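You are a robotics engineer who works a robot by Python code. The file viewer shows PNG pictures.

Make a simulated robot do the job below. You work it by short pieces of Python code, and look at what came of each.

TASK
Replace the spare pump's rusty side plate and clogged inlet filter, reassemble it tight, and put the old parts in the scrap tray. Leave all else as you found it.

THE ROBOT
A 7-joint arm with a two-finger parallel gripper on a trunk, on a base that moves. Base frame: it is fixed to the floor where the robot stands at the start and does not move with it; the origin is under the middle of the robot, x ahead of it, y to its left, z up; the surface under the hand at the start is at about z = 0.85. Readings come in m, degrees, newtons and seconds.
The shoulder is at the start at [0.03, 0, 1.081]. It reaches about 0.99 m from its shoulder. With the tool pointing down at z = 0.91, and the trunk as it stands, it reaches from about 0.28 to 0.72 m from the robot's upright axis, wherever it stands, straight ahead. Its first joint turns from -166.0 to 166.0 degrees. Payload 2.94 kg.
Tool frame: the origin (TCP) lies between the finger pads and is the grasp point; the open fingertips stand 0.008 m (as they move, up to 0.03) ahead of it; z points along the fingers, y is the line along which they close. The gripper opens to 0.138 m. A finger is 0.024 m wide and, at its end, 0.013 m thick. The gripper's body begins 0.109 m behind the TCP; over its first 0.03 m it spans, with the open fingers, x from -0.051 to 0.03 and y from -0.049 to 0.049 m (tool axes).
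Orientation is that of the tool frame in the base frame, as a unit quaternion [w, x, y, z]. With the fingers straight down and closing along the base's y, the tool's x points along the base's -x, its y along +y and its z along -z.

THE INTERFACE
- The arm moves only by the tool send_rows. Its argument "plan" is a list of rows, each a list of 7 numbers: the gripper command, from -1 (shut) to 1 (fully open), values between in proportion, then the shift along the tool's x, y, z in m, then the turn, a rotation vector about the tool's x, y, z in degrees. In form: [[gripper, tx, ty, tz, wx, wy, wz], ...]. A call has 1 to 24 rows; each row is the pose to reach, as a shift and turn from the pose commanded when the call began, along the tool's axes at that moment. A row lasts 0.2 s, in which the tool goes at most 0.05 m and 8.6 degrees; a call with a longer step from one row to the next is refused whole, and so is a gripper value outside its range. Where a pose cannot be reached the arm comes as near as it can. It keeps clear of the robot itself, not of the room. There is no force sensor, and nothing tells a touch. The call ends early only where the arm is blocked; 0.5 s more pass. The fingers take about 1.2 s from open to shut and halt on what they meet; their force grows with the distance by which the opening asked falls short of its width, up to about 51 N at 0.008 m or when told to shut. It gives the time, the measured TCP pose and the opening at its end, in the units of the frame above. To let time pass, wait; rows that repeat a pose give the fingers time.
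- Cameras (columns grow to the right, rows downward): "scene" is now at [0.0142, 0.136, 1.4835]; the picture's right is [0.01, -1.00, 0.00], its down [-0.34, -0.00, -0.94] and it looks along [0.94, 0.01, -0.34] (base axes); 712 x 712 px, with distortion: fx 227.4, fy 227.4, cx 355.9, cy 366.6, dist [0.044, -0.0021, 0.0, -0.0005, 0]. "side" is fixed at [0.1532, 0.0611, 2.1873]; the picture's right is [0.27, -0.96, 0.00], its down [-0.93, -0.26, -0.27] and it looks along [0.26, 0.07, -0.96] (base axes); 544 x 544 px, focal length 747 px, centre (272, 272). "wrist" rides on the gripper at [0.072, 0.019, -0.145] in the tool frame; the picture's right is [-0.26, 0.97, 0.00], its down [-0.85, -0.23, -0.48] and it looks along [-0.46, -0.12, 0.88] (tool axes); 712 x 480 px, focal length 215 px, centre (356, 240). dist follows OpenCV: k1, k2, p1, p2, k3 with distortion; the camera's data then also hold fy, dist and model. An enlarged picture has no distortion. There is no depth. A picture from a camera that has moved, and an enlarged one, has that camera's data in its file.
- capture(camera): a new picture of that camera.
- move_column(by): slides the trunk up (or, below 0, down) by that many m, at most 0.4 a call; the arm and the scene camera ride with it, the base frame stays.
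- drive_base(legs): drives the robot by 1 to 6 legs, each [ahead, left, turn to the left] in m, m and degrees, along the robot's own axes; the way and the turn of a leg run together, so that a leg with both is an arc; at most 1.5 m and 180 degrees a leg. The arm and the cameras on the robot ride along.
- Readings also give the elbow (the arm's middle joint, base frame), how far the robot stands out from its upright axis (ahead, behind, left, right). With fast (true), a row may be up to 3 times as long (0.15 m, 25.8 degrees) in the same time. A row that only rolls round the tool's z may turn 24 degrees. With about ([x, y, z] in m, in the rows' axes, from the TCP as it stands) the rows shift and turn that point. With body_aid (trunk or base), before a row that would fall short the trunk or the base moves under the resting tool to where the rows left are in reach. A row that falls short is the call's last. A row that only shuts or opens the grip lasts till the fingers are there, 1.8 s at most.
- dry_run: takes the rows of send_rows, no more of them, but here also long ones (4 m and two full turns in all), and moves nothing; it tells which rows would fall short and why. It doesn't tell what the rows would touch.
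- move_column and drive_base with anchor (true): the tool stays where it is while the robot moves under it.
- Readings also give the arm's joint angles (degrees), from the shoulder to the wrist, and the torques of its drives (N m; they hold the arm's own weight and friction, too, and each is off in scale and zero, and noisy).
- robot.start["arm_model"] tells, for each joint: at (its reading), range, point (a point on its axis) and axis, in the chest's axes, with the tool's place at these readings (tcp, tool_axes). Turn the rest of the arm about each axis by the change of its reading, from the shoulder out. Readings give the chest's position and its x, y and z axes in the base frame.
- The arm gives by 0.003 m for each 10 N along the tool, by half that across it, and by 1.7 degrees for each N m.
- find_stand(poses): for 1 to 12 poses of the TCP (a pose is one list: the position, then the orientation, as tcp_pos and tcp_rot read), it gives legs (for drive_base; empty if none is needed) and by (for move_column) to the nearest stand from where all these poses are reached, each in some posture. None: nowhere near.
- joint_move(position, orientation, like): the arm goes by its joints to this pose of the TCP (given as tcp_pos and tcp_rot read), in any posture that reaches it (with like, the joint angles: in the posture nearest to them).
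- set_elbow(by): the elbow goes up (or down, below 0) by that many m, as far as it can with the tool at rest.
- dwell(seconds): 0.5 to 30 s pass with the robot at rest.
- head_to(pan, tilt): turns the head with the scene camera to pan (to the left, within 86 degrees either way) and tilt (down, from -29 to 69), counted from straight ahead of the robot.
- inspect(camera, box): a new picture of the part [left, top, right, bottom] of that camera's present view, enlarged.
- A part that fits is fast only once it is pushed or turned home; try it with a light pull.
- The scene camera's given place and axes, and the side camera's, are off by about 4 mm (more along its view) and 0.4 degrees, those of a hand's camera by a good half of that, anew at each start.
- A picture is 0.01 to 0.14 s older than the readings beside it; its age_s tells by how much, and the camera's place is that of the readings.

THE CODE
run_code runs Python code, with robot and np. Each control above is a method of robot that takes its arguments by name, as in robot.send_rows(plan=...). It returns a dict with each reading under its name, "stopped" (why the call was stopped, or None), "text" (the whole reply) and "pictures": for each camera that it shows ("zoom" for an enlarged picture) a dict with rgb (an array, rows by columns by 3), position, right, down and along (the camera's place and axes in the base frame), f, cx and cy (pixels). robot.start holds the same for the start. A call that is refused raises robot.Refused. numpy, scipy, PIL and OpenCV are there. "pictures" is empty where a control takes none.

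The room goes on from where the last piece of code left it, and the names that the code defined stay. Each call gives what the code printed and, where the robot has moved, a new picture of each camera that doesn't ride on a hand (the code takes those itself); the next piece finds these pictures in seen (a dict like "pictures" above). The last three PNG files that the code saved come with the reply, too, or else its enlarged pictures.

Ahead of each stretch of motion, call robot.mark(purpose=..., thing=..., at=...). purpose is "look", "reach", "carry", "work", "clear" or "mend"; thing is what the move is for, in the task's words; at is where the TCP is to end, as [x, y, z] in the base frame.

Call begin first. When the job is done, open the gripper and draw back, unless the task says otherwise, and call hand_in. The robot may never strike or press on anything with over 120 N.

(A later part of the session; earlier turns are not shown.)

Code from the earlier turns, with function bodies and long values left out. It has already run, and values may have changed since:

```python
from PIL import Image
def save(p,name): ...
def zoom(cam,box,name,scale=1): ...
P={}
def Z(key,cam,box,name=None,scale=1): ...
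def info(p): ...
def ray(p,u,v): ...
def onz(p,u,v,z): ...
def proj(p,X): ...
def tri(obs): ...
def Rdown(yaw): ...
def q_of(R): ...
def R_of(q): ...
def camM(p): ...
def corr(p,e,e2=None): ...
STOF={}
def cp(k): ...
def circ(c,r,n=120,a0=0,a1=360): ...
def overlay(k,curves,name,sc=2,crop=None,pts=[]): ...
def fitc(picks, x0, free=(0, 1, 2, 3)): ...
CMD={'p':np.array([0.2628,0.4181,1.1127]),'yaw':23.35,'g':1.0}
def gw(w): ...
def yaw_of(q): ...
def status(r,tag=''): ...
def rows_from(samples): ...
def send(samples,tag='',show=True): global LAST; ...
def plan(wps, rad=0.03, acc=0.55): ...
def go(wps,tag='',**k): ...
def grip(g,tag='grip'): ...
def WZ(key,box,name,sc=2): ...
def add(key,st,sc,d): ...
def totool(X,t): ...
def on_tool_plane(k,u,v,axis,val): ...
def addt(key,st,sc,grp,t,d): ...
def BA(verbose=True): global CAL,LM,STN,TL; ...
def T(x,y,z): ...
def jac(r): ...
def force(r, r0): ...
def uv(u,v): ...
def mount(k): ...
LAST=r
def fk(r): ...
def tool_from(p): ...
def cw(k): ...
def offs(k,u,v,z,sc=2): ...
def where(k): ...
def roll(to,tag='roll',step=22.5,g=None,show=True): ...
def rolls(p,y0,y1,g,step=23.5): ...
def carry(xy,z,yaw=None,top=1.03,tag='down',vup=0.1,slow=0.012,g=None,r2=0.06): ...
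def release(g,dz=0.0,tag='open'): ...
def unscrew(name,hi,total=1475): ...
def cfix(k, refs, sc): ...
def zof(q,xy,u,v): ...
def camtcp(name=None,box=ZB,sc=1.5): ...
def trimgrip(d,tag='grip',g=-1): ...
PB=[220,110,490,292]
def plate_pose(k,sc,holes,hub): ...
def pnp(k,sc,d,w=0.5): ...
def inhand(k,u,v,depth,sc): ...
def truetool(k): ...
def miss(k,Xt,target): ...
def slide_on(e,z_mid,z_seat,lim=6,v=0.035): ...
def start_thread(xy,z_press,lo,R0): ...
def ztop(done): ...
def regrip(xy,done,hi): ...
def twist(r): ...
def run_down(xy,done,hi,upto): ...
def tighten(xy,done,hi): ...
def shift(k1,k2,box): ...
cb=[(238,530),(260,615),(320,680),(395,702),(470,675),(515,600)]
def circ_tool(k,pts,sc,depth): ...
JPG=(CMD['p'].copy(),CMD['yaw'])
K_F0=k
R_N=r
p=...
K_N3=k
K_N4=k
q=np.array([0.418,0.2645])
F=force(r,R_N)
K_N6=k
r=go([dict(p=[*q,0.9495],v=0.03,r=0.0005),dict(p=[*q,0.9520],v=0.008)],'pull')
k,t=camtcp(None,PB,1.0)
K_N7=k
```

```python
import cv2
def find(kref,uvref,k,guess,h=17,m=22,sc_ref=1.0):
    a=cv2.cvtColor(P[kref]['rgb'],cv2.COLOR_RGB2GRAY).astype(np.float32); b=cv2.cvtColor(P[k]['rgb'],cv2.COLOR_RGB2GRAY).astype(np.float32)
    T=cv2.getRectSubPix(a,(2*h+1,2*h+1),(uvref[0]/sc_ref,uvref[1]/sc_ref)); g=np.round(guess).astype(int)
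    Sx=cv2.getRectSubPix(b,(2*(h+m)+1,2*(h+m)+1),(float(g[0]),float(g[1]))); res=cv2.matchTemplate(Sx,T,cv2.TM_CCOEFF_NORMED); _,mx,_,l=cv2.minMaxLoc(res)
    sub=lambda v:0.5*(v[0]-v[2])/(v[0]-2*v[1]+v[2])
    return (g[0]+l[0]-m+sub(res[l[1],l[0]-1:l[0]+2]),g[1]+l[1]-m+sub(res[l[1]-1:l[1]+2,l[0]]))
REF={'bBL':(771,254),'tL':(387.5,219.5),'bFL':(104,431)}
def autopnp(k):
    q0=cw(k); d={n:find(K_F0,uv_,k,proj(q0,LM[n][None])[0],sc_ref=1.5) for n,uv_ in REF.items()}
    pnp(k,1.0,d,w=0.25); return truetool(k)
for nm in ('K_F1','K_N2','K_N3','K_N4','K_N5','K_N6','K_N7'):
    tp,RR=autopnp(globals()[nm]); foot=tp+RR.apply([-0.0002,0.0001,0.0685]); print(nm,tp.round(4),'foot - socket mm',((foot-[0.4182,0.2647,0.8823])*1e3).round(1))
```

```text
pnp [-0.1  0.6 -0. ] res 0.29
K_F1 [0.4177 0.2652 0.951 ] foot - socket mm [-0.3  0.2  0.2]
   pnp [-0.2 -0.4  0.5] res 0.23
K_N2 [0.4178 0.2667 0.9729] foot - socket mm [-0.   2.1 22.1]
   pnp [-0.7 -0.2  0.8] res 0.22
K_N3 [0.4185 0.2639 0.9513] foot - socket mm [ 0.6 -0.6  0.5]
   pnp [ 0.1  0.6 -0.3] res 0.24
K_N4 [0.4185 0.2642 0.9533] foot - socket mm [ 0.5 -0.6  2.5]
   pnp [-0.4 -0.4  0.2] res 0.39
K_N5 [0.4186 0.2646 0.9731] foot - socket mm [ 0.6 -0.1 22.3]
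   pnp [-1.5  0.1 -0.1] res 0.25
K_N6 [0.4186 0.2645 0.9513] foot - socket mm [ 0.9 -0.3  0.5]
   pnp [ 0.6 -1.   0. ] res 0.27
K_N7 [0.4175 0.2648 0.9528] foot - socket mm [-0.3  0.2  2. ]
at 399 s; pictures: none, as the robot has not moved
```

```python
q=np.array([0.4174,0.2649])
robot.mark(purpose='work',thing='new inlet filter',at=[*q,0.941])
r=go([dict(p=[*q,0.975],v=0.06,r=0.0005),dict(p=[*q,0.9685],v=0.03)],'mouth')
k,t=camtcp(None,PB,1.0); tp,RR=autopnp(k); foot=tp+RR.apply([-0.0002,0.0001,0.0685]); e=np.array([0.4182,0.2647,0.8823])-foot; print('miss',(e*1e3).round(1))
if np.hypot(*e[:2])>0.0003: q=q+e[:2]*0.8
r=go([dict(p=[*q,0.965],v=0.02,r=0.001),dict(p=[*q,0.940],v=0.025)],'press'); force(r,R_N)
k,t=camtcp(None,PB,1.0); K_N8=k; tp,RR=autopnp(k); foot=tp+RR.apply([-0.0002,0.0001,0.0685]); print('foot - socket',((foot-[0.4182,0.2647,0.8823])*1e3).round(1))
```

```text
[mouth] t=399.7 tcp=[0.4164 0.2651 0.9686] err_mm=[-1.   0.2  0.1] yaw=-67.0 rot_err=[ 0.1  -0.06 -0.41] w=0.0328 stop=None
    q=[4.1, 3.1, 17.7, 126.7, -1.2, 50.2, 104.9] tau=[-0.46, -8.42, 0.09, -6.34, 0.02, -0.13, -0.01] chest=[0.1123, 0.0495, 1.0809]
   cam tcp [0.4173 0.2645 0.969 ] -cmd mm [-0.1 -0.4  0.5] tilt [ 0.02 -0.11 -0.26]
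   pnp [ 0.2 -0.5 -0.5] res 0.31
miss [  0.4  -0.5 -18.4]
[press] t=401.2 tcp=[0.4181 0.2635 0.9495] err_mm=[ 0.4 -1.   9.5] yaw=-67.0 rot_err=[ 0.16 -0.38 -0.25] w=0.0328 stop=None
    q=[3.8, 5.5, 17.5, 127.9, -2.4, 46.8, 105.9] tau=[-0.52, 0.51, -0.41, -0.09, -0.05, -1.16, 0.04] chest=[0.1106, 0.0475, 1.0797]
    F [  2.2   1.8 -27.6] M [ 0.09 -0.22 -0.03]
   cam tcp [0.4189 0.2646 0.9506] -cmd mm [ 1.1  0.2 10.6] tilt [ 0.16 -0.21 -0.24]
   pnp [-0.5  0.6 -0.2] res 0.21
foot - socket [ 0.5 -0.5  0.3]
at 401 s; pictures: scene, side, 497_zoom.png, 499_zoom.png
```

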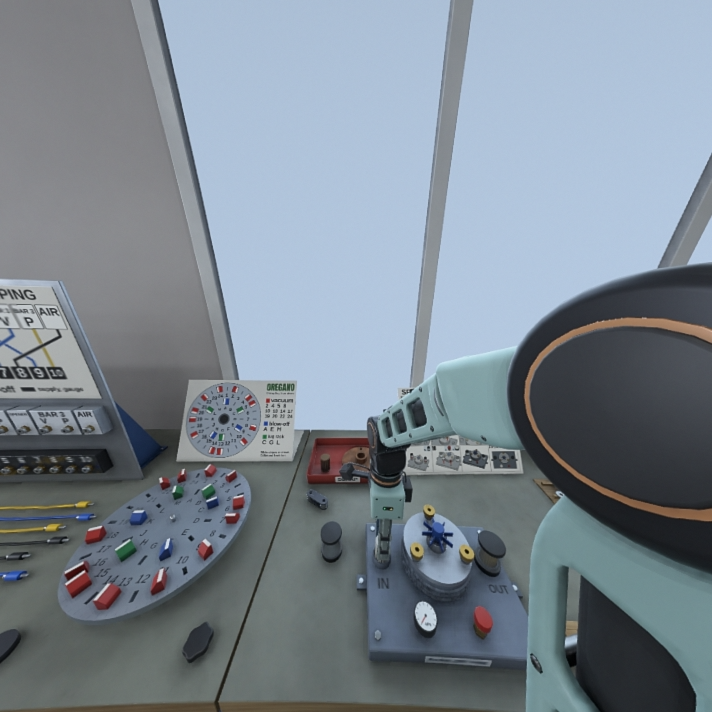

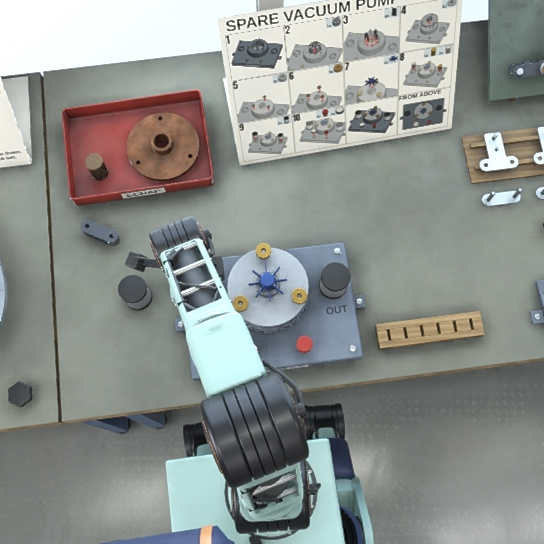

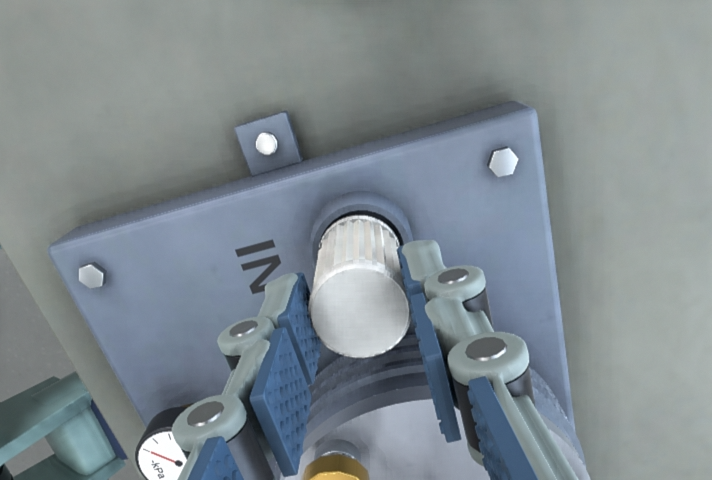

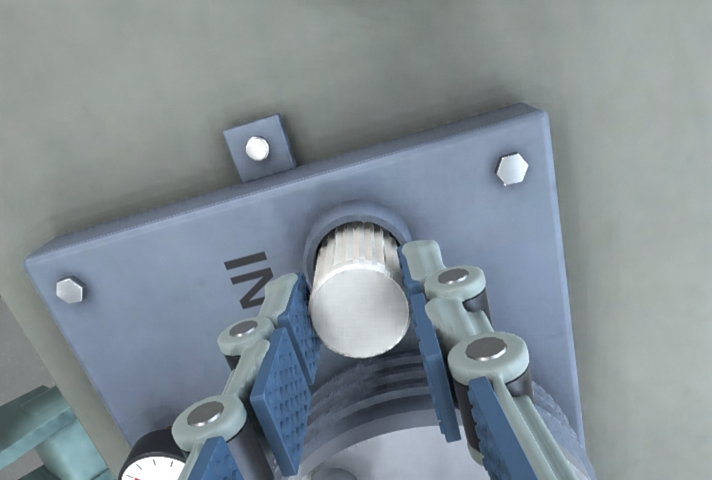

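```python
robot.mark(purpose='clear',thing='new inlet filter',at=[*q,0.998])
r=send([(np.array([*q,0.945]),-67,-1),(np.array([*q,0.9488]),-67,-1),(np.array([*q,0.9488]),-67,gw(0.052))],'open')
k,t=camtcp(None,PB,1.0); K_N9=k
robot.mark(purpose='reach',thing='inlet filter jar',at=list(JPG[0]))
p0=CMD['p'].copy(); j=JPG[0]
r=go([dict(p=[p0[0],p0[1],1.0],r=0.022,v=0.16),dict(p=[j[0],j[1],0.995],g=gw(0.068),r=0.03),dict(p=[j[0],j[1],0.944],r=0.004),dict(p=[j[0],j[1],0.9325],v=0.05)],'to jar')
k,t=camtcp('a.png',PB,1.5); K_J3=k
Z('c_newf','scene',[355,515,415,585],'b.png',1.2)
```

```text
[open] t=402.3 tcp=[0.4189 0.267  0.9482] err_mm=[ 1.2  2.5 -0.6] yaw=-67.0 rot_err=[ 0.    0.   -0.32] w=0.0524 stop=None
    q=[3.7, 5.5, 17.4, 127.9, -2.4, 46.7, 105.8] tau=[-0.31, -9.13, 0.07, -5.89, 0.01, -0.13, 0.03] chest=[0.1121, 0.0488, 1.0802]
   cam tcp [0.4201 0.2644 0.9488] -cmd mm [ 2.4 -0.  -0. ] tilt [ 0.11 -0.06 -0.37]
[to jar] t=404.2 tcp=[0.4024 0.3867 0.9317] err_mm=[ 1.   0.3 -0.8] yaw=-67.0 rot_err=[-0.06 -0.1  -0.25] w=0.0683 stop=None
    q=[-5.8, 18.6, 25.7, 115.4, -10.9, 48.2, 128.1] tau=[0.04, -11.77, 1.07, -5.96, 0.13, -0.13, 0.01] chest=[0.112, 0.0488, 1.0807]
   cam tcp [0.4044 0.3854 0.9335] -cmd mm [ 3.  -0.9  1. ] tilt [-0.   -0.15 -0.25]
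at 404 s; pictures: scene, side, a.png, b.png
```

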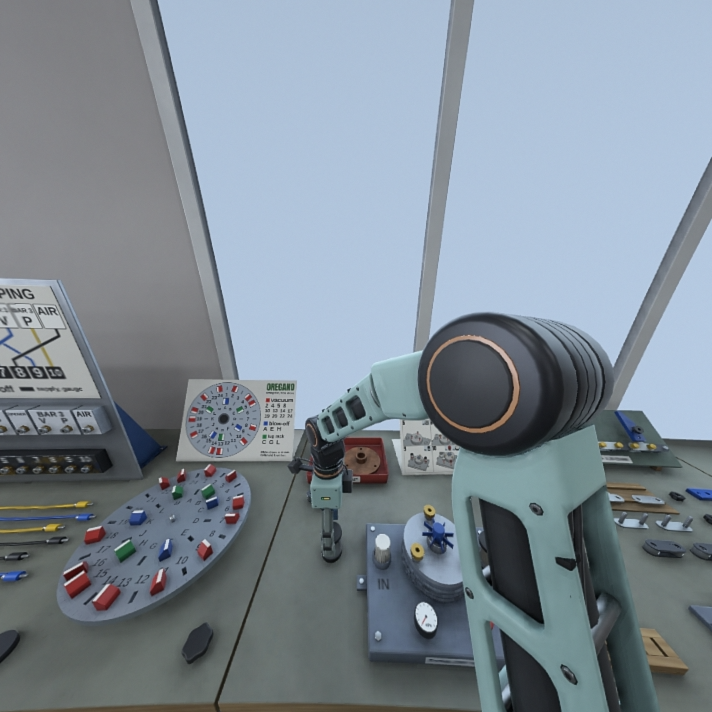

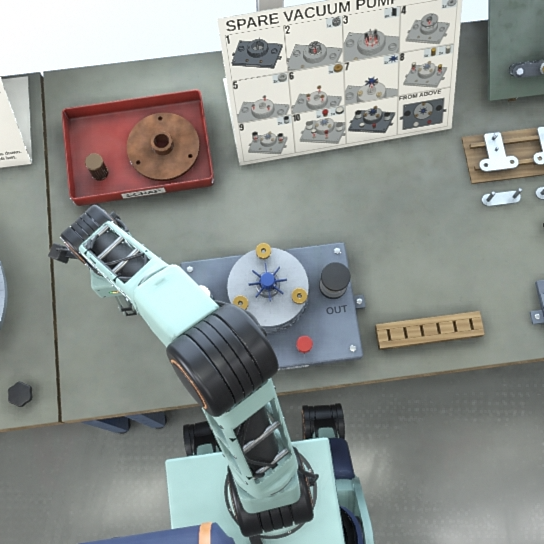

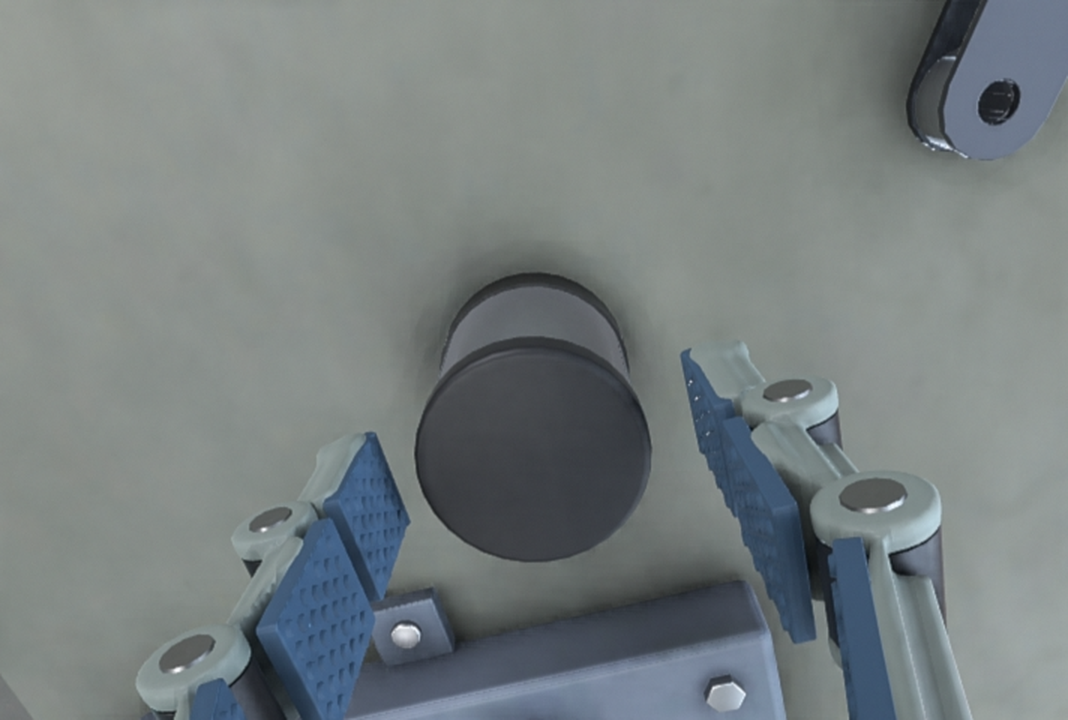

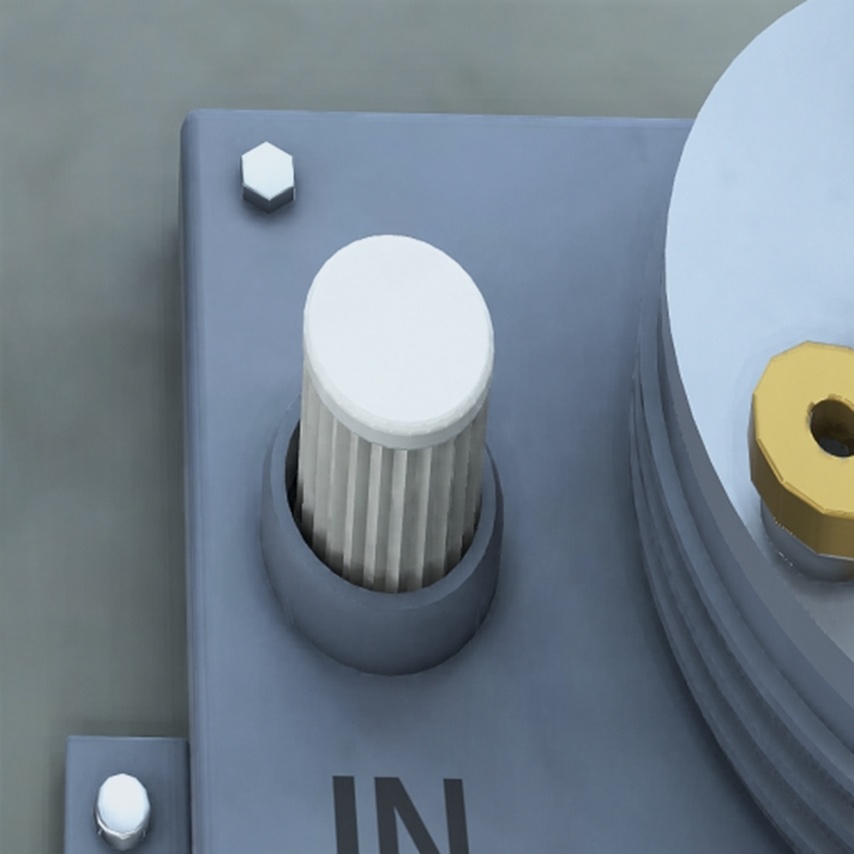

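```python
j3=[(415,455),(429,513),(472,551),(532,562),(592,549),(637,508),(651,452),(637,401),(594,360),(532,345),(472,360),(429,400)]
X,_=circ_tool(K_J3,j3,1.5,0.0155); dJ=Rdown(-67).apply(X); print(dJ)
robot.mark(purpose='reach',thing='inlet filter jar',at=list(CMD['p']+[dJ[0],dJ[1],0]))
r=trimgrip(dJ[:2]); assert 0.047<r['grip_width']<0.053
k,t=camtcp(None,PB,1.0); K_J4=k
qj=np.array([0.4177,0.2651])
robot.mark(purpose='carry',thing='inlet filter jar',at=[*qj,0.986])
p0=CMD['p'].copy()
S=plan([dict(p=[p0[0],p0[1],0.945],v=0.1,r=0.003),dict(p=[p0[0],p0[1],1.058],r=0.04),dict(p=[*qj,1.062],r=0.022),dict(p=[*qj,1.03],r=0.003,v=0.1),dict(p=[*qj,0.9865],v=0.06)])
for s in S: print(s[0].round(3),'foot',round(s[0][2]-0.0818,3),'d',np.linalg.norm(s[0][:2]-qj).round(3))
r=send(S,'over collar'); R_J=r
k,t=camtcp('a.png',PB,1.5); K_J5=k
Z('c_jar5','scene',[355,515,415,585],'b.png',1.2)
```

```text
depth 0.0155 tool xy,r mm [ 1.  -1.2 25.3] res 0.57
[-0.0015378   0.00043219 -0.0155    ]
[grip] t=405.3 tcp=[0.4022 0.3876 0.9332] err_mm=[2.3 0.8 0.7] yaw=-67.0 rot_err=[ 0.03 -0.16 -0.25] w=0.0505 stop=None
    q=[-5.9, 18.5, 25.7, 115.6, -10.9, 48.1, 128.3] tau=[0.04, -12.03, 1.03, -5.74, 0.07, -0.15, -0.03] chest=[0.112, 0.0488, 1.0807]
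   cam tcp [0.4023 0.3861 0.9324] -cmd mm [ 2.5 -0.7 -0.1] tilt [-0.1  -0.19 -0.31]
[0.4   0.387 0.947] foot 0.865 d 0.123
[0.4   0.387 0.979] foot 0.897 d 0.123
[0.4   0.387 1.021] foot 0.939 d 0.123
[0.403 0.367 1.055] foot 0.974 d 0.103
[0.409 0.326 1.06 ] foot 0.978 d 0.061
[0.415 0.284 1.061] foot 0.98 d 0.02
[0.418 0.265 1.047] foot 0.965 d 0.0
[0.418 0.265 1.029] foot 0.948 d 0.0
[0.418 0.265 1.018] foot 0.936 d 0.0
[0.418 0.265 1.007] foot 0.925 d 0.0
[0.418 0.265 0.996] foot 0.914 d 0.0
[0.418 0.265 0.986] foot 0.905 d 0.0
[over collar] t=408.1 tcp=[0.4183 0.2669 0.9861] err_mm=[ 0.6  1.8 -0.4] yaw=-67.0 rot_err=[ 0.03 -0.16 -0.25] w=0.0505 stop=None
    q=[4.9, 1.8, 18.6, 124.9, -0.9, 53.3, 104.7] tau=[-0.59, -8.56, -0.1, -6.49, 0.04, -0.11, 0.02] chest=[0.112, 0.0488, 1.0807]
   cam tcp [0.4189 0.2664 0.9864] -cmd mm [ 1.2  1.3 -0.1] tilt [ 0.03 -0.26 -0.29]
at 408 s; pictures: scene, side, a.png, b.png
```

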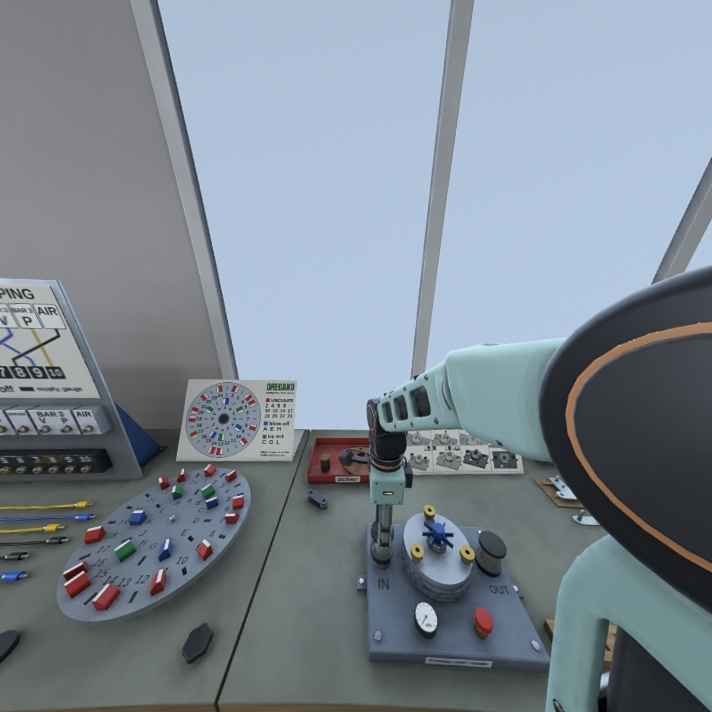

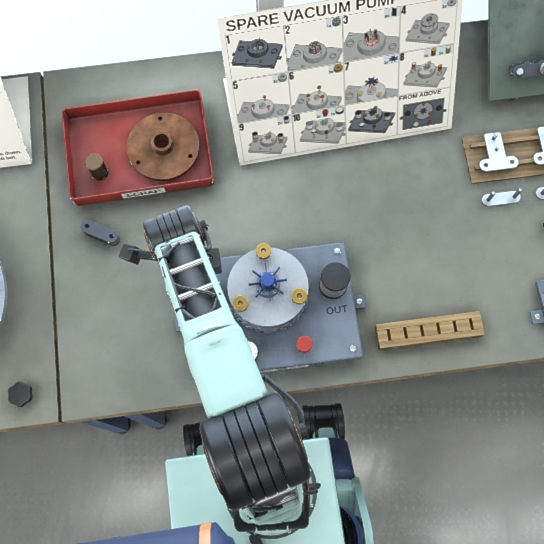

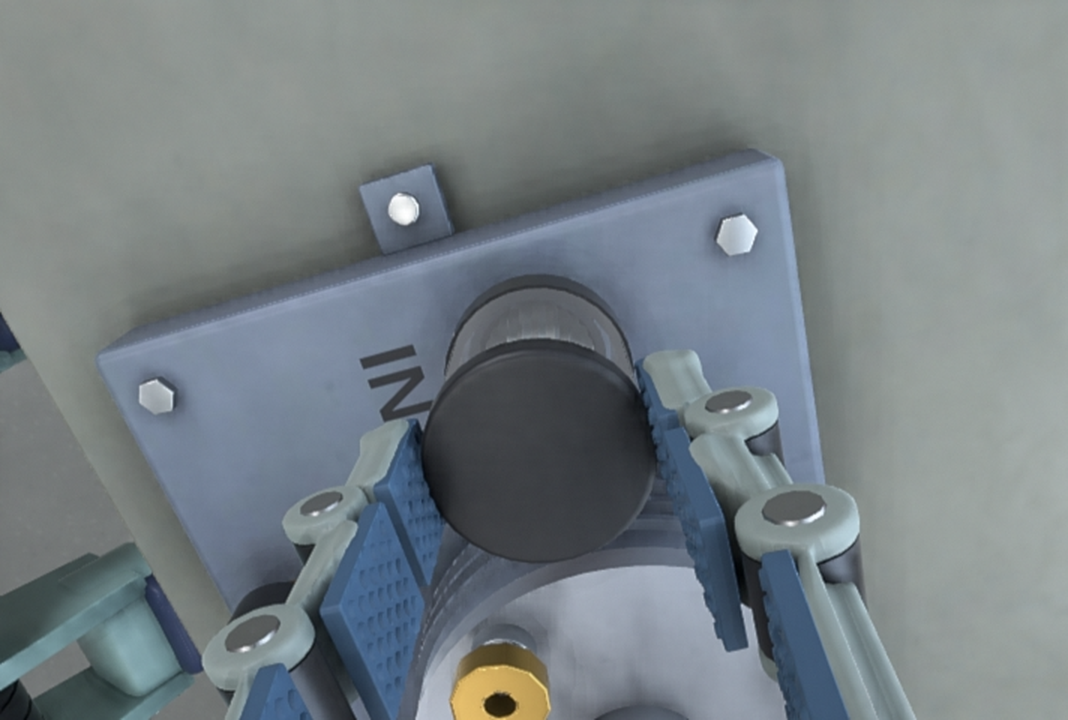

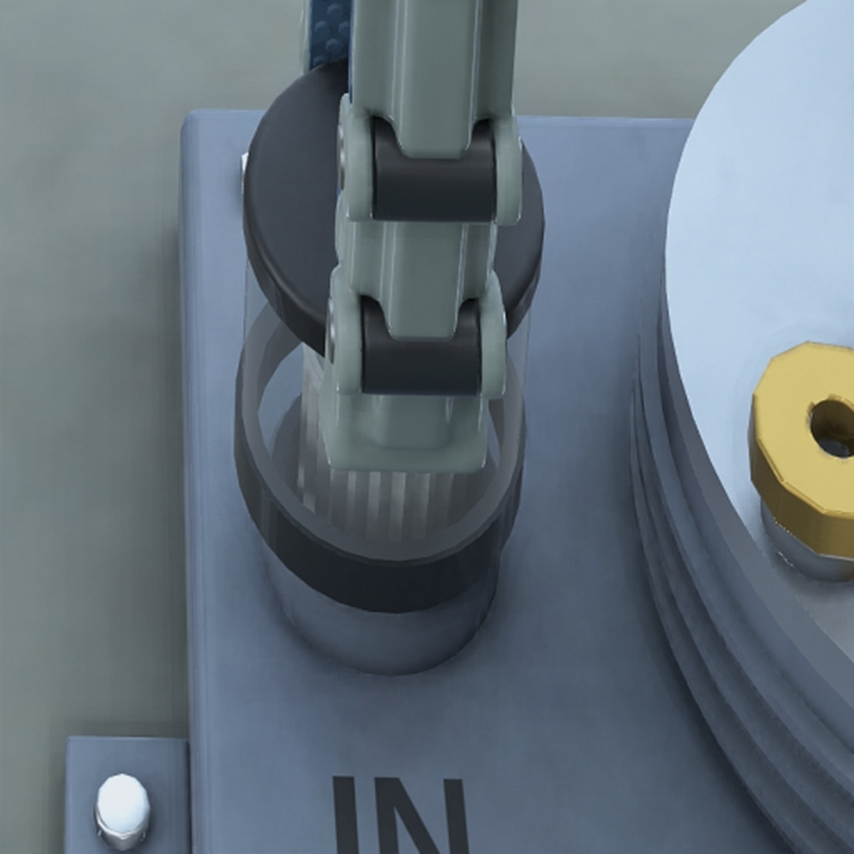

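```python
tp,RR=autopnp(K_J5); print(tp)
j5=[(422,455),(436,513),(479,551),(539,562),(599,549),(643,508),(657,452),(643,402),(601,362),(539,347),(479,362),(436,401)]
Xj,_=circ_tool(K_J5,j5,1.5,0.0155)
jf5=[(452,345),(468,311),(500,284),(540,275),(580,283),(612,308),(628,342)]
Xjf,_=circ_tool(K_J5,jf5,1.5,0.0818)
e=miss(K_J5,Xjf,LM['SK']); e2=miss(K_J5,Xj+[0,0,0.0663],LM['SK'])
STOF['c_jar5']='c_jar5'
cb5=[(235,450),(255,525),(315,590),(393,612),(468,588),(515,510)]
cf5=[(283,618),(335,664),(390,674),(445,658),(488,612)]
a,_=fitc([('c_jar5',1.2,cb5)],(0.418,0.265,tp[2]-0.0818,0.025),(0,1,3)); b,_=fitc([('c_jar5',1.2,cf5)],(0.418,0.265,0.882,0.021),(0,1)); print(a,b)
a0,_=fitc([('c_jar',1.2,cb)],(0.418,0.265,0.882,0.025),(0,1,3)); print('jar foot as found',a0)
```

```text
pnp [-0.3 -0.1 -0.6] res 0.7
[0.41864645 0.26677173 0.9868628 ]
   depth 0.0155 tool xy,r mm [ 0.5  0.1 25.2] res 0.48
   depth 0.0818 tool xy,r mm [-0.6  0.1 25.2] res 0.11
   tool [0.4186 0.2668 0.9869] -cmd [0.9 1.7 0.4] target - part mm [-1.1 -1.6 -7.6]
   tool [0.4186 0.2668 0.9869] -cmd [0.9 1.7 0.4] target - part mm [-0.7 -2.6 -7.6]
[0.4177 0.2662 0.9051 0.025 ] [0.4175 0.2651 0.882  0.021 ]
jar foot as found [0.4182 0.2648 0.882  0.0251]
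at 408 s; pictures: none, as the robot has not moved
```

```python
robot.mark(purpose='carry',thing='inlet filter jar',at=[0.4173,0.2635,0.9638])
ok=slide_on(np.array([-0.0005,-0.0018,0]),0.975,0.9645,lim=7)
if ok:
    p=CMD['p'].copy()
    robot.mark(purpose='work',thing='inlet filter jar',at=[p[0],p[1],0.951])
    r=go([dict(p=[p[0],p[1],0.951],v=0.025)],'press'); force(r,R_J)
k,t=camtcp('a.png',PB,1.0); K_J6=k; tp,RR=autopnp(k); print(tp,'foot',tp+RR.apply([0,0.0001,0.0818]))
Z('c_jar6','scene',[355,515,415,585],'b.png',1.2)
```

```text
[start] t=409.1 tcp=[0.4176 0.2641 0.9758] err_mm=[0.4 0.6 0.8] yaw=-67.0 rot_err=[ 0.29 -0.19 -0.25] w=0.0505 stop=None
    q=[5.1, 2.5, 18.4, 126.2, -0.9, 51.2, 104.3] tau=[0.65, -7.42, -0.78, -6.09, -0.27, 0.12, -0.04] chest=[0.112, 0.0489, 1.0807]
    F [ 1.7 -1.7 -1.7] M [0.04 0.37 0.05]
[seat] t=409.7 tcp=[0.4164 0.2647 0.9665] err_mm=[-0.9  1.2  2. ] yaw=-67.0 rot_err=[ 0.41  0.   -0.32] w=0.0505 stop=None
    q=[5.1, 3.4, 18.3, 127.2, -1.1, 49.3, 104.5] tau=[0.18, -7.42, -0.76, -5.3, -0.82, 0.62, 0.06] chest=[0.1121, 0.0491, 1.0807]
    F [ 0.3 -2.9 -1.7] M [-0.48  0.01 -0.02]
[press] t=410.5 tcp=[0.418  0.265  0.9643] err_mm=[ 0.7  1.5 13.3] yaw=-67.0 rot_err=[ 0.03 -0.16 -0.25] w=0.0505 stop=None
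    q=[4.8, 4.2, 18.3, 126.8, -1.7, 49.2, 105.2] tau=[0.58, 1.89, -1.22, 1.49, -0.88, -0.95, 0.04] chest=[0.1101, 0.0486, 1.0811]
    F [  4.6  -0.6 -33.2] M [-0.23 -0.15 -0.01]
   cam tcp [0.4188 0.2635 0.9663] -cmd mm [ 1.6  0.  15.3] tilt [ 0.13 -0.21 -0.19]
   pnp [-0.4 -1.9  0.9] res 0.16
[0.41817954 0.26484108 0.96451889] foot [0.41857156 0.26516212 0.88272039]
at 411 s; pictures: scene, side, a.png, b.png
```

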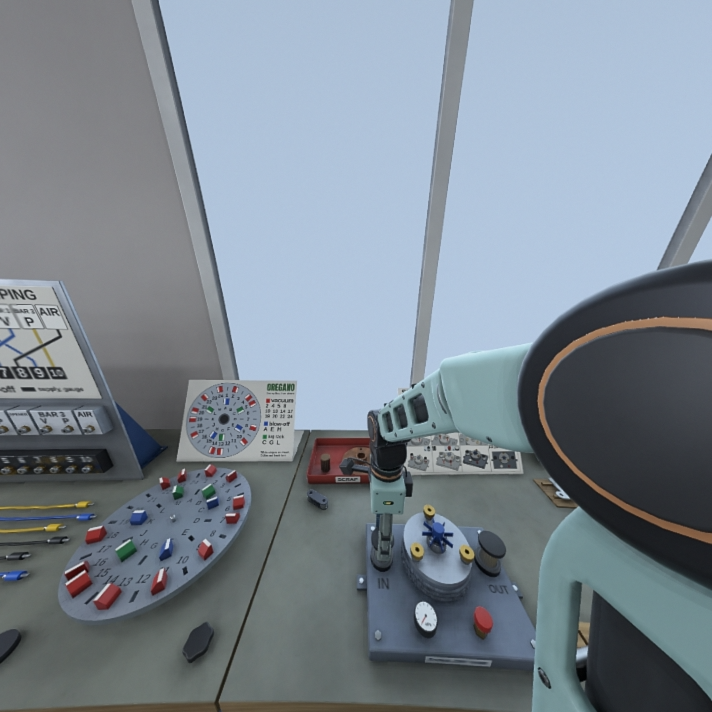

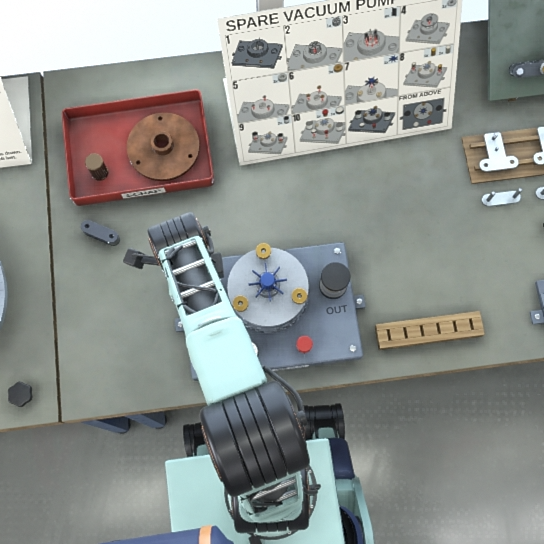

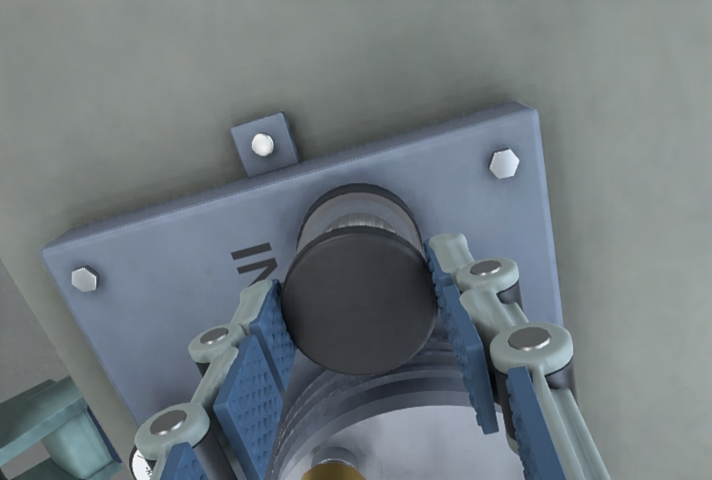

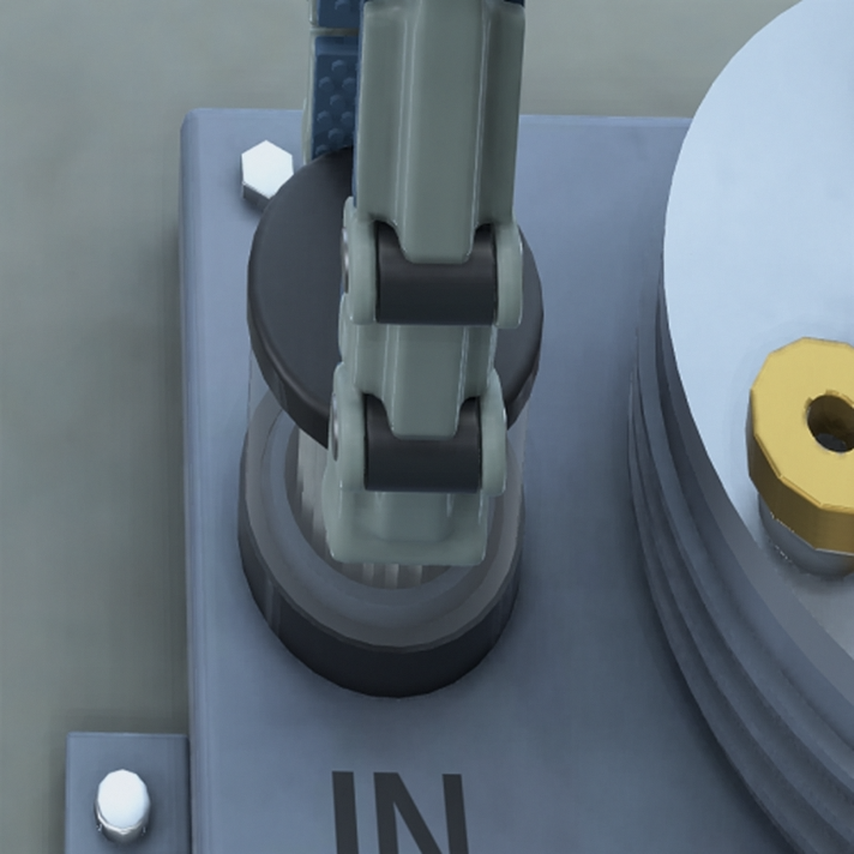

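```python
qq=np.array([0.4178,0.2644])
robot.mark(purpose='work',thing='inlet filter jar',at=[*qq,0.966])
r=go([dict(p=[*qq,0.963],v=0.03,r=0.0005),dict(p=[*qq,0.9660],v=0.008)],'pull'); force(r,R_J)
k,t=camtcp(None,PB,1.0); K_J7=k; tp,RR=autopnp(k); print(tp)
for nm,b in dict(bBL=(482,142,527,184),bFL=(63,258,107,300),tL=(240,124,285,165),top=(300,340,420,385)).items(): print(nm,shift(K_J6,K_J7,b))
```

```text
[pull] t=411.5 tcp=[0.418  0.265  0.9643] err_mm=[ 0.2  0.6 -1.7] yaw=-67.0 rot_err=[ 0.03 -0.16 -0.25] w=0.0505 stop=None
    q=[4.7, 3.6, 18.3, 127.1, -1.4, 49.3, 104.9] tau=[0.89, -10.62, -1.12, -7.16, -0.54, 0.69, -0.05] chest=[0.1118, 0.0493, 1.0795]
    F [-0.3 -4.5  7. ] M [0.14 0.1  0.06]
   cam tcp [0.4189 0.2635 0.9663] -cmd mm [ 1.1 -0.9  0.3] tilt [ 0.12 -0.19 -0.19]
   pnp [-0.5 -1.9  0.9] res 0.15
[0.41820184 0.26481283 0.96445325]
bBL (0.05, -0.02, 0.999)
bFL (0.05, -0.09, 0.996)
tL (0.12, -0.05, 0.998)
top (-0.02, -0.04, 0.991)
at 412 s; pictures: scene, side, 520_zoom.png
```

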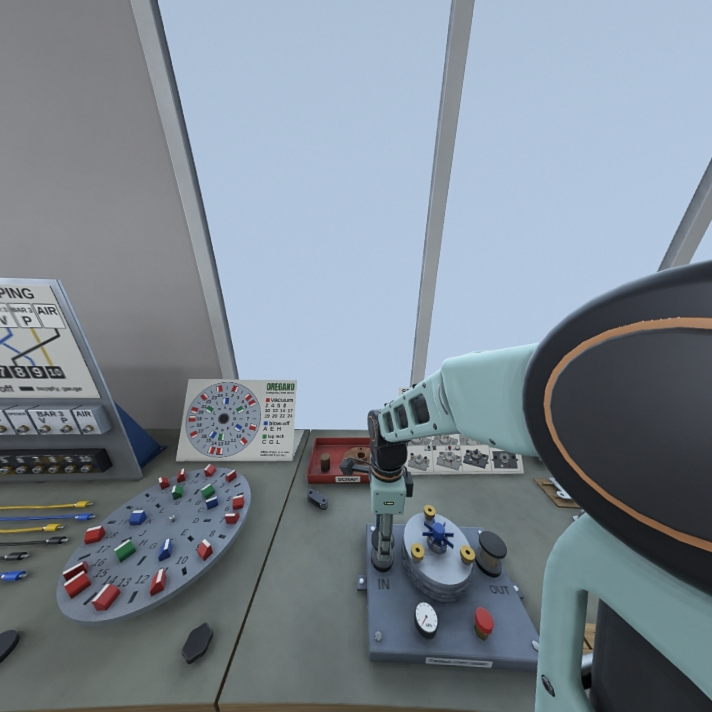

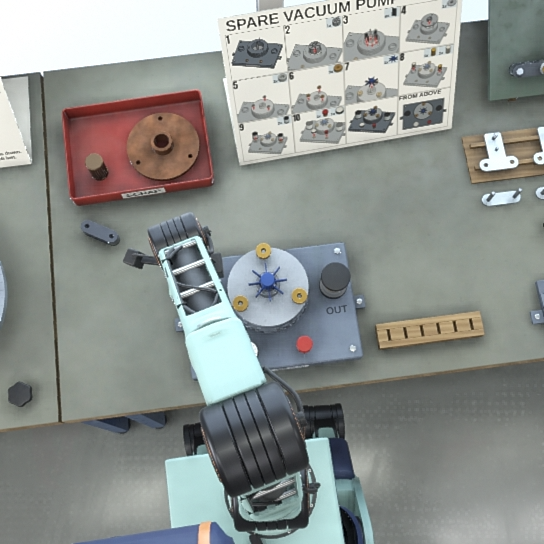

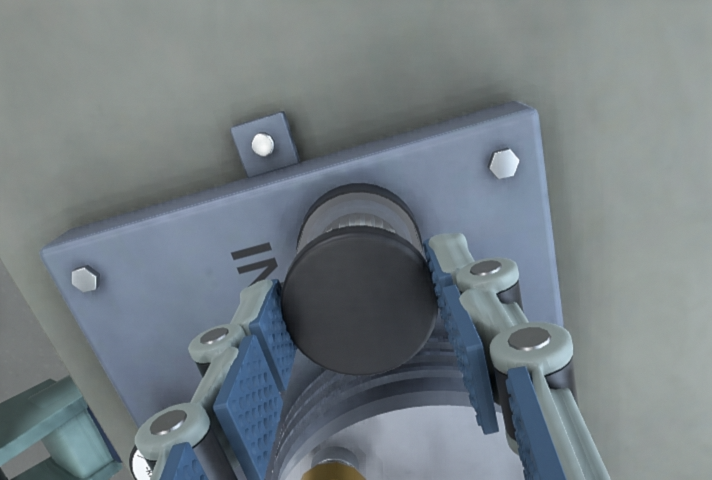

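```python
END=np.array([0.37,0.31,1.10])
robot.mark(purpose='clear',thing='inlet filter jar',at=list(END))
release(gw(0.07),dz=-0.0018)
p0=CMD['p'].copy()
r=go([dict(p=[p0[0],p0[1],1.05],r=0.035,v=0.16),dict(p=END,g=1.0)],'clear')
Z('c_end','scene',[345,490,560,680],'a.png',1.4)
Z('c_endtray','scene',[298,420,398,500],'b.png',1.0)
Z('s_end','side',[215,230,365,380],'c.png',1.5)
```

```text
[open] t=412.2 tcp=[0.4163 0.2646 0.9646] err_mm=[-1.5  0.2  0.4] yaw=-67.0 rot_err=[ 0.1  -0.06 -0.25] w=0.0697 stop=None
    q=[4.7, 3.6, 18.2, 127.0, -1.5, 49.4, 104.9] tau=[-0.51, -7.73, 0.38, -6.77, -0.09, 0.06, 0.09] chest=[0.1107, 0.0508, 1.0796]
[clear] t=414.4 tcp=[0.3853 0.2951 1.0837] err_mm=[ 15.3 -14.9 -16.3] yaw=-67.0 rot_err=[ 0.1  -0.06 -0.25] w=0.1373 stop=stopped in row 6: the arm was blocked (arm near the robot's body); the commanded pose is now the measured one
    q=[-10.6, -5.8, 8.9, 115.4, 1.0, 70.2, 109.6] tau=[-0.05, -7.13, -0.27, -7.55, -0.05, -0.02, 0.02] chest=[0.1103, 0.051, 1.0792]
t: 414.4
tcp_pos: [0.3853, 0.2951, 1.0837]
tcp_rot: [0.0, 0.554, 0.833, 0.001]
grip_width: 0.1373
joint angles: [-10.6, -5.8, 8.9, 115.4, 1.0, 70.2, 109.6]
joint torques: [-0.05, -7.13, -0.27, -7.55, -0.05, -0.02, 0.02]
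elbow: [0.1326, 0.0627, 1.4407]
joints allow a turn about the tool's z of: [10.0, -280.0]
trunk travel left (down, up): [-0.3, 0.153]
robot x, y, heading: [0.1131, 0.0494, 23.4]
stands out: [0.441, 0.283, 0.283, 0.283]
chest position: [0.1103, 0.051, 1.0792]
chest axes: [[0.9191, 0.394, 0.0004], [-0.394, 0.9191, -0.0004], [-0.0005, 0.0002, 1.0]]
head pan, tilt: [0.6, 20.1]
stopped in row 6: the arm was blocked (arm near the robot's body); the commanded pose is now the measured one
Traceback (most recent call last):
  File "code113", line 5, in <module>
    r=go([dict(p=[p0[0],p0[1],1.05],r=0.035,v=0.16),dict(p=END,g=1.0)],'clear')
  File "code13", line 56, in go
    def go(wps,tag='',**k): return send(plan(wps,**k),tag)
                                   ~~~~^^^^^^^^^^^^^^^^^^^
  File "code13", line 23, in send
    if r['stopped']: status(r,tag); print(r['text']); raise RuntimeError('stopped')
                                                      ^^^^^^^^^^^^^^^^^^^^^^^^^^^^^
RuntimeError: stopped
at 414 s; pictures: scene, side
```

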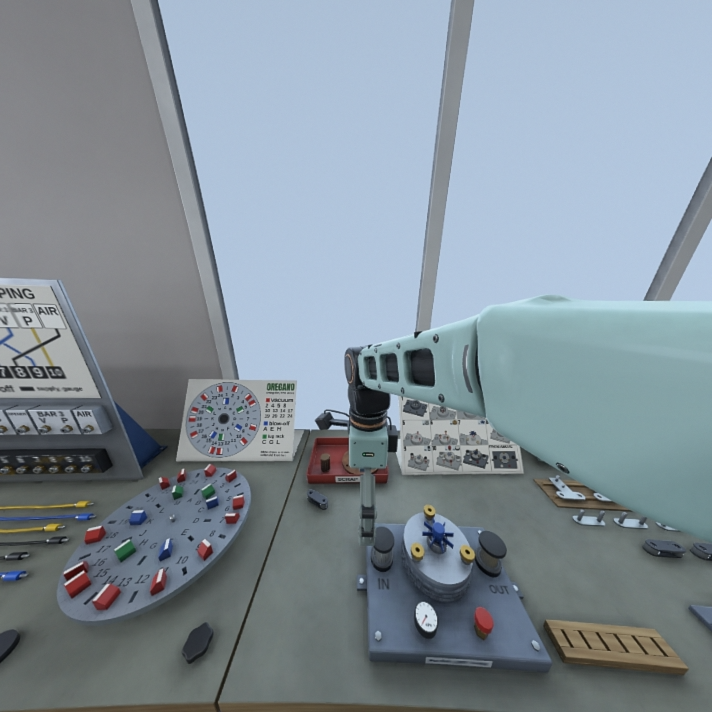

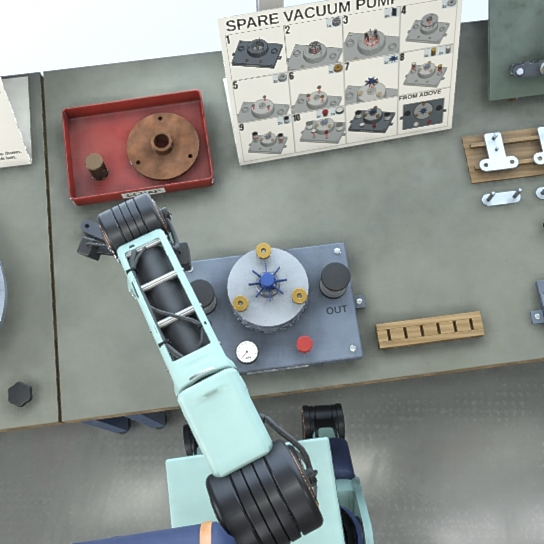

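```python
CMD.update(p=np.array(LAST['tcp_pos']),g=1.0)
Z('c_end','scene',[355,495,525,645],'a.png',1.5)
Z('s_end','side',[180,228,365,385],'b.png',1.7)
Z('s_endtray','side',[50,75,230,255],'c.png',1.0)
```

```text
at 414 s; pictures: a.png, b.png, c.png
```

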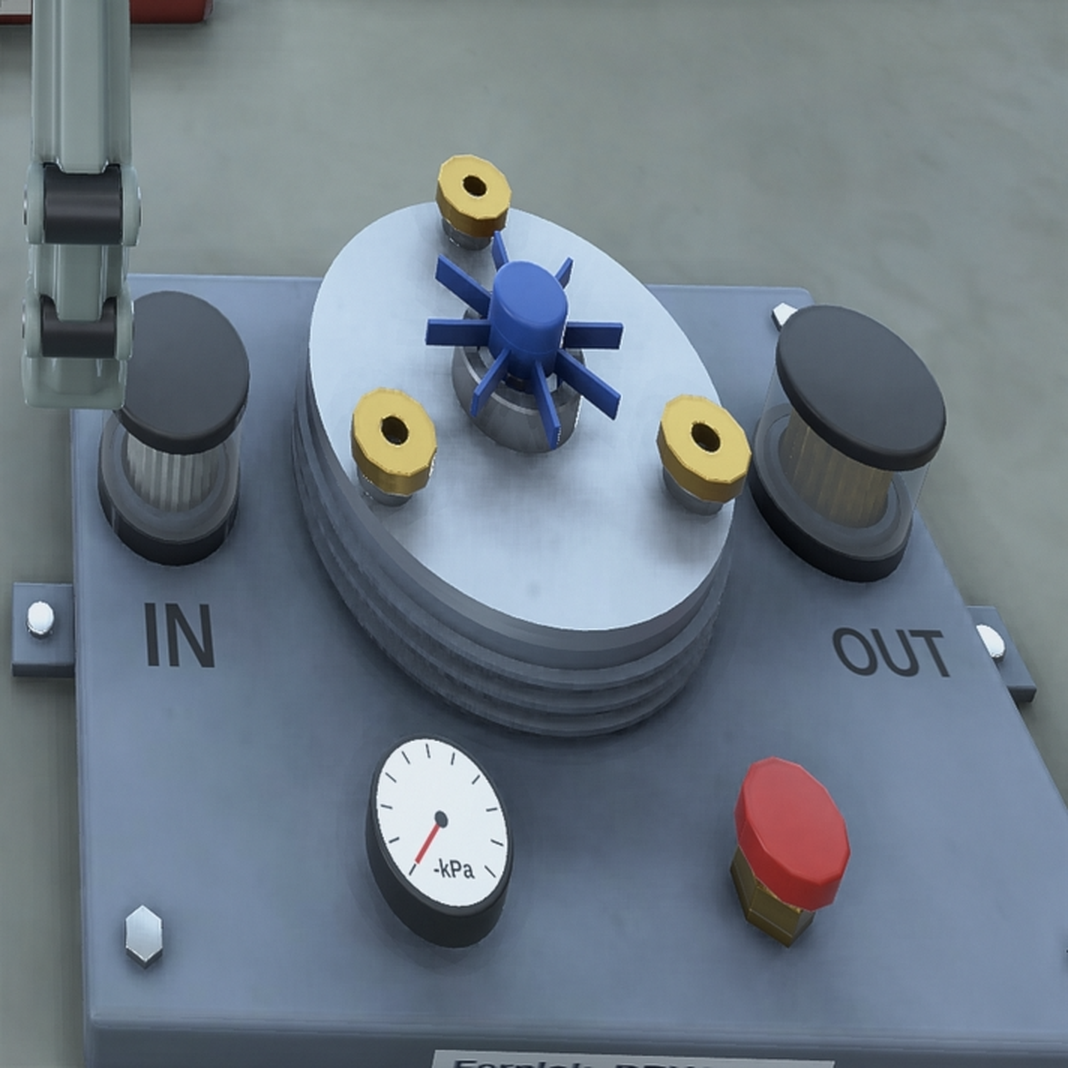

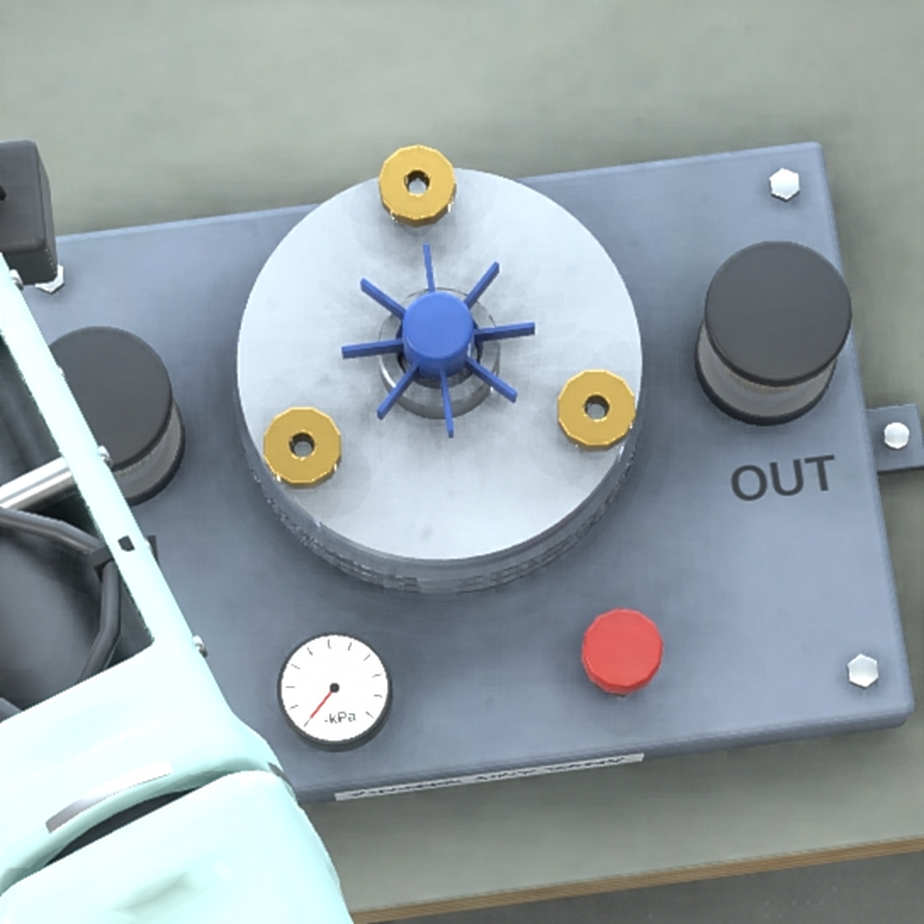

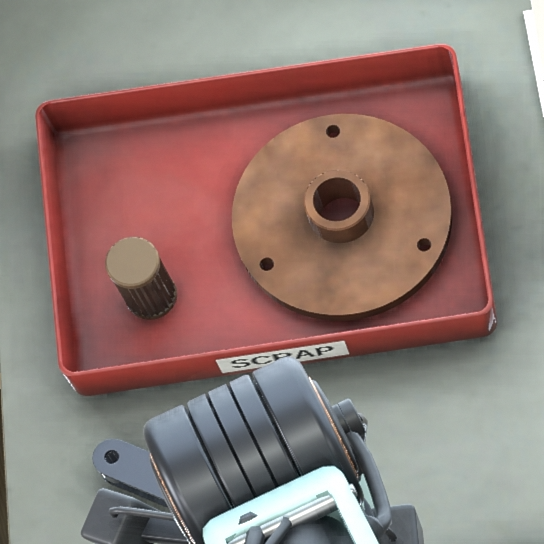

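```python
STOF['c_end']='c_end'
pnp('c_end',1.5,{'G':(441,819),'bFL':(144,931),'tL':(40,617)},w=0.6)
qc=cp('c_end')
for n,uv_ in dict(A=(394,430),B=(706,436),C=(475,186),F=(529,296)).items():
    o,d=ray(qc,uv_[0]/1.5,uv_[1]/1.5); s=((LM[n][:2]-o[:2])@d[:2])/(d[:2]@d[:2]); X=o+d*s
    print(n,'z now',X[2].round(4),'as found',LM[n][2].round(4),'side miss mm',(np.linalg.norm(X[:2]-LM[n][:2])*1e3).round(1))
a=robot.start['pictures']['side']['rgb']; b=robot.capture(camera='side')['pictures']['side']['rgb']
Image.fromarray(np.hstack([a,b])).save('a.png')
```

```text
pnp [ 0.  -0.1 -0.3] res 0.87
A z now 0.9607 as found 0.9609 side miss mm 0.2
B z now 0.9615 as found 0.9611 side miss mm 0.2
C z now 0.9609 as found 0.961 side miss mm 0.1
F z now 0.9828 as found 0.9845 side miss mm 0.2
at 414 s; pictures: a.png
```

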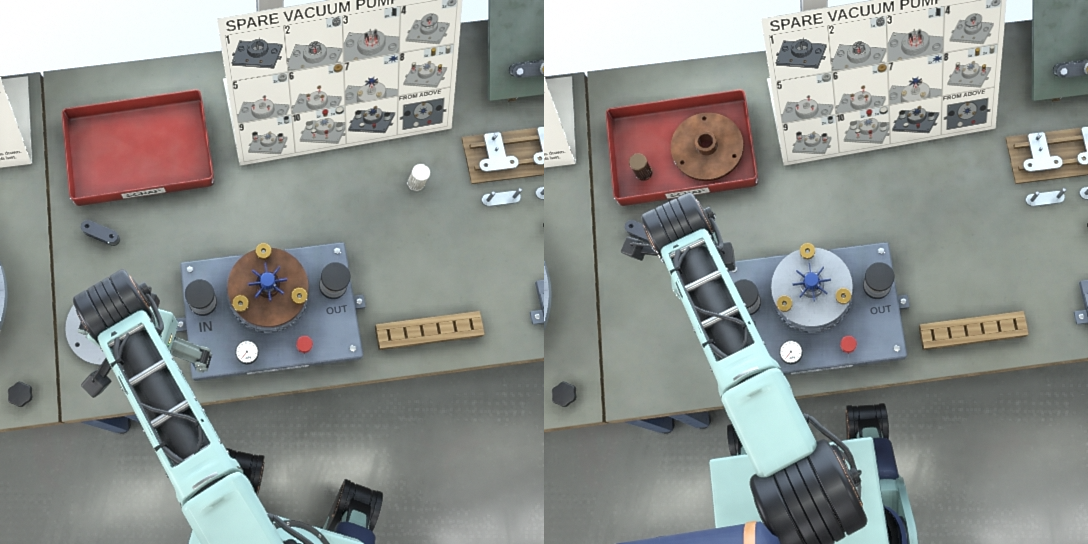

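Request:
hand_in()

```text
Handed in.
```

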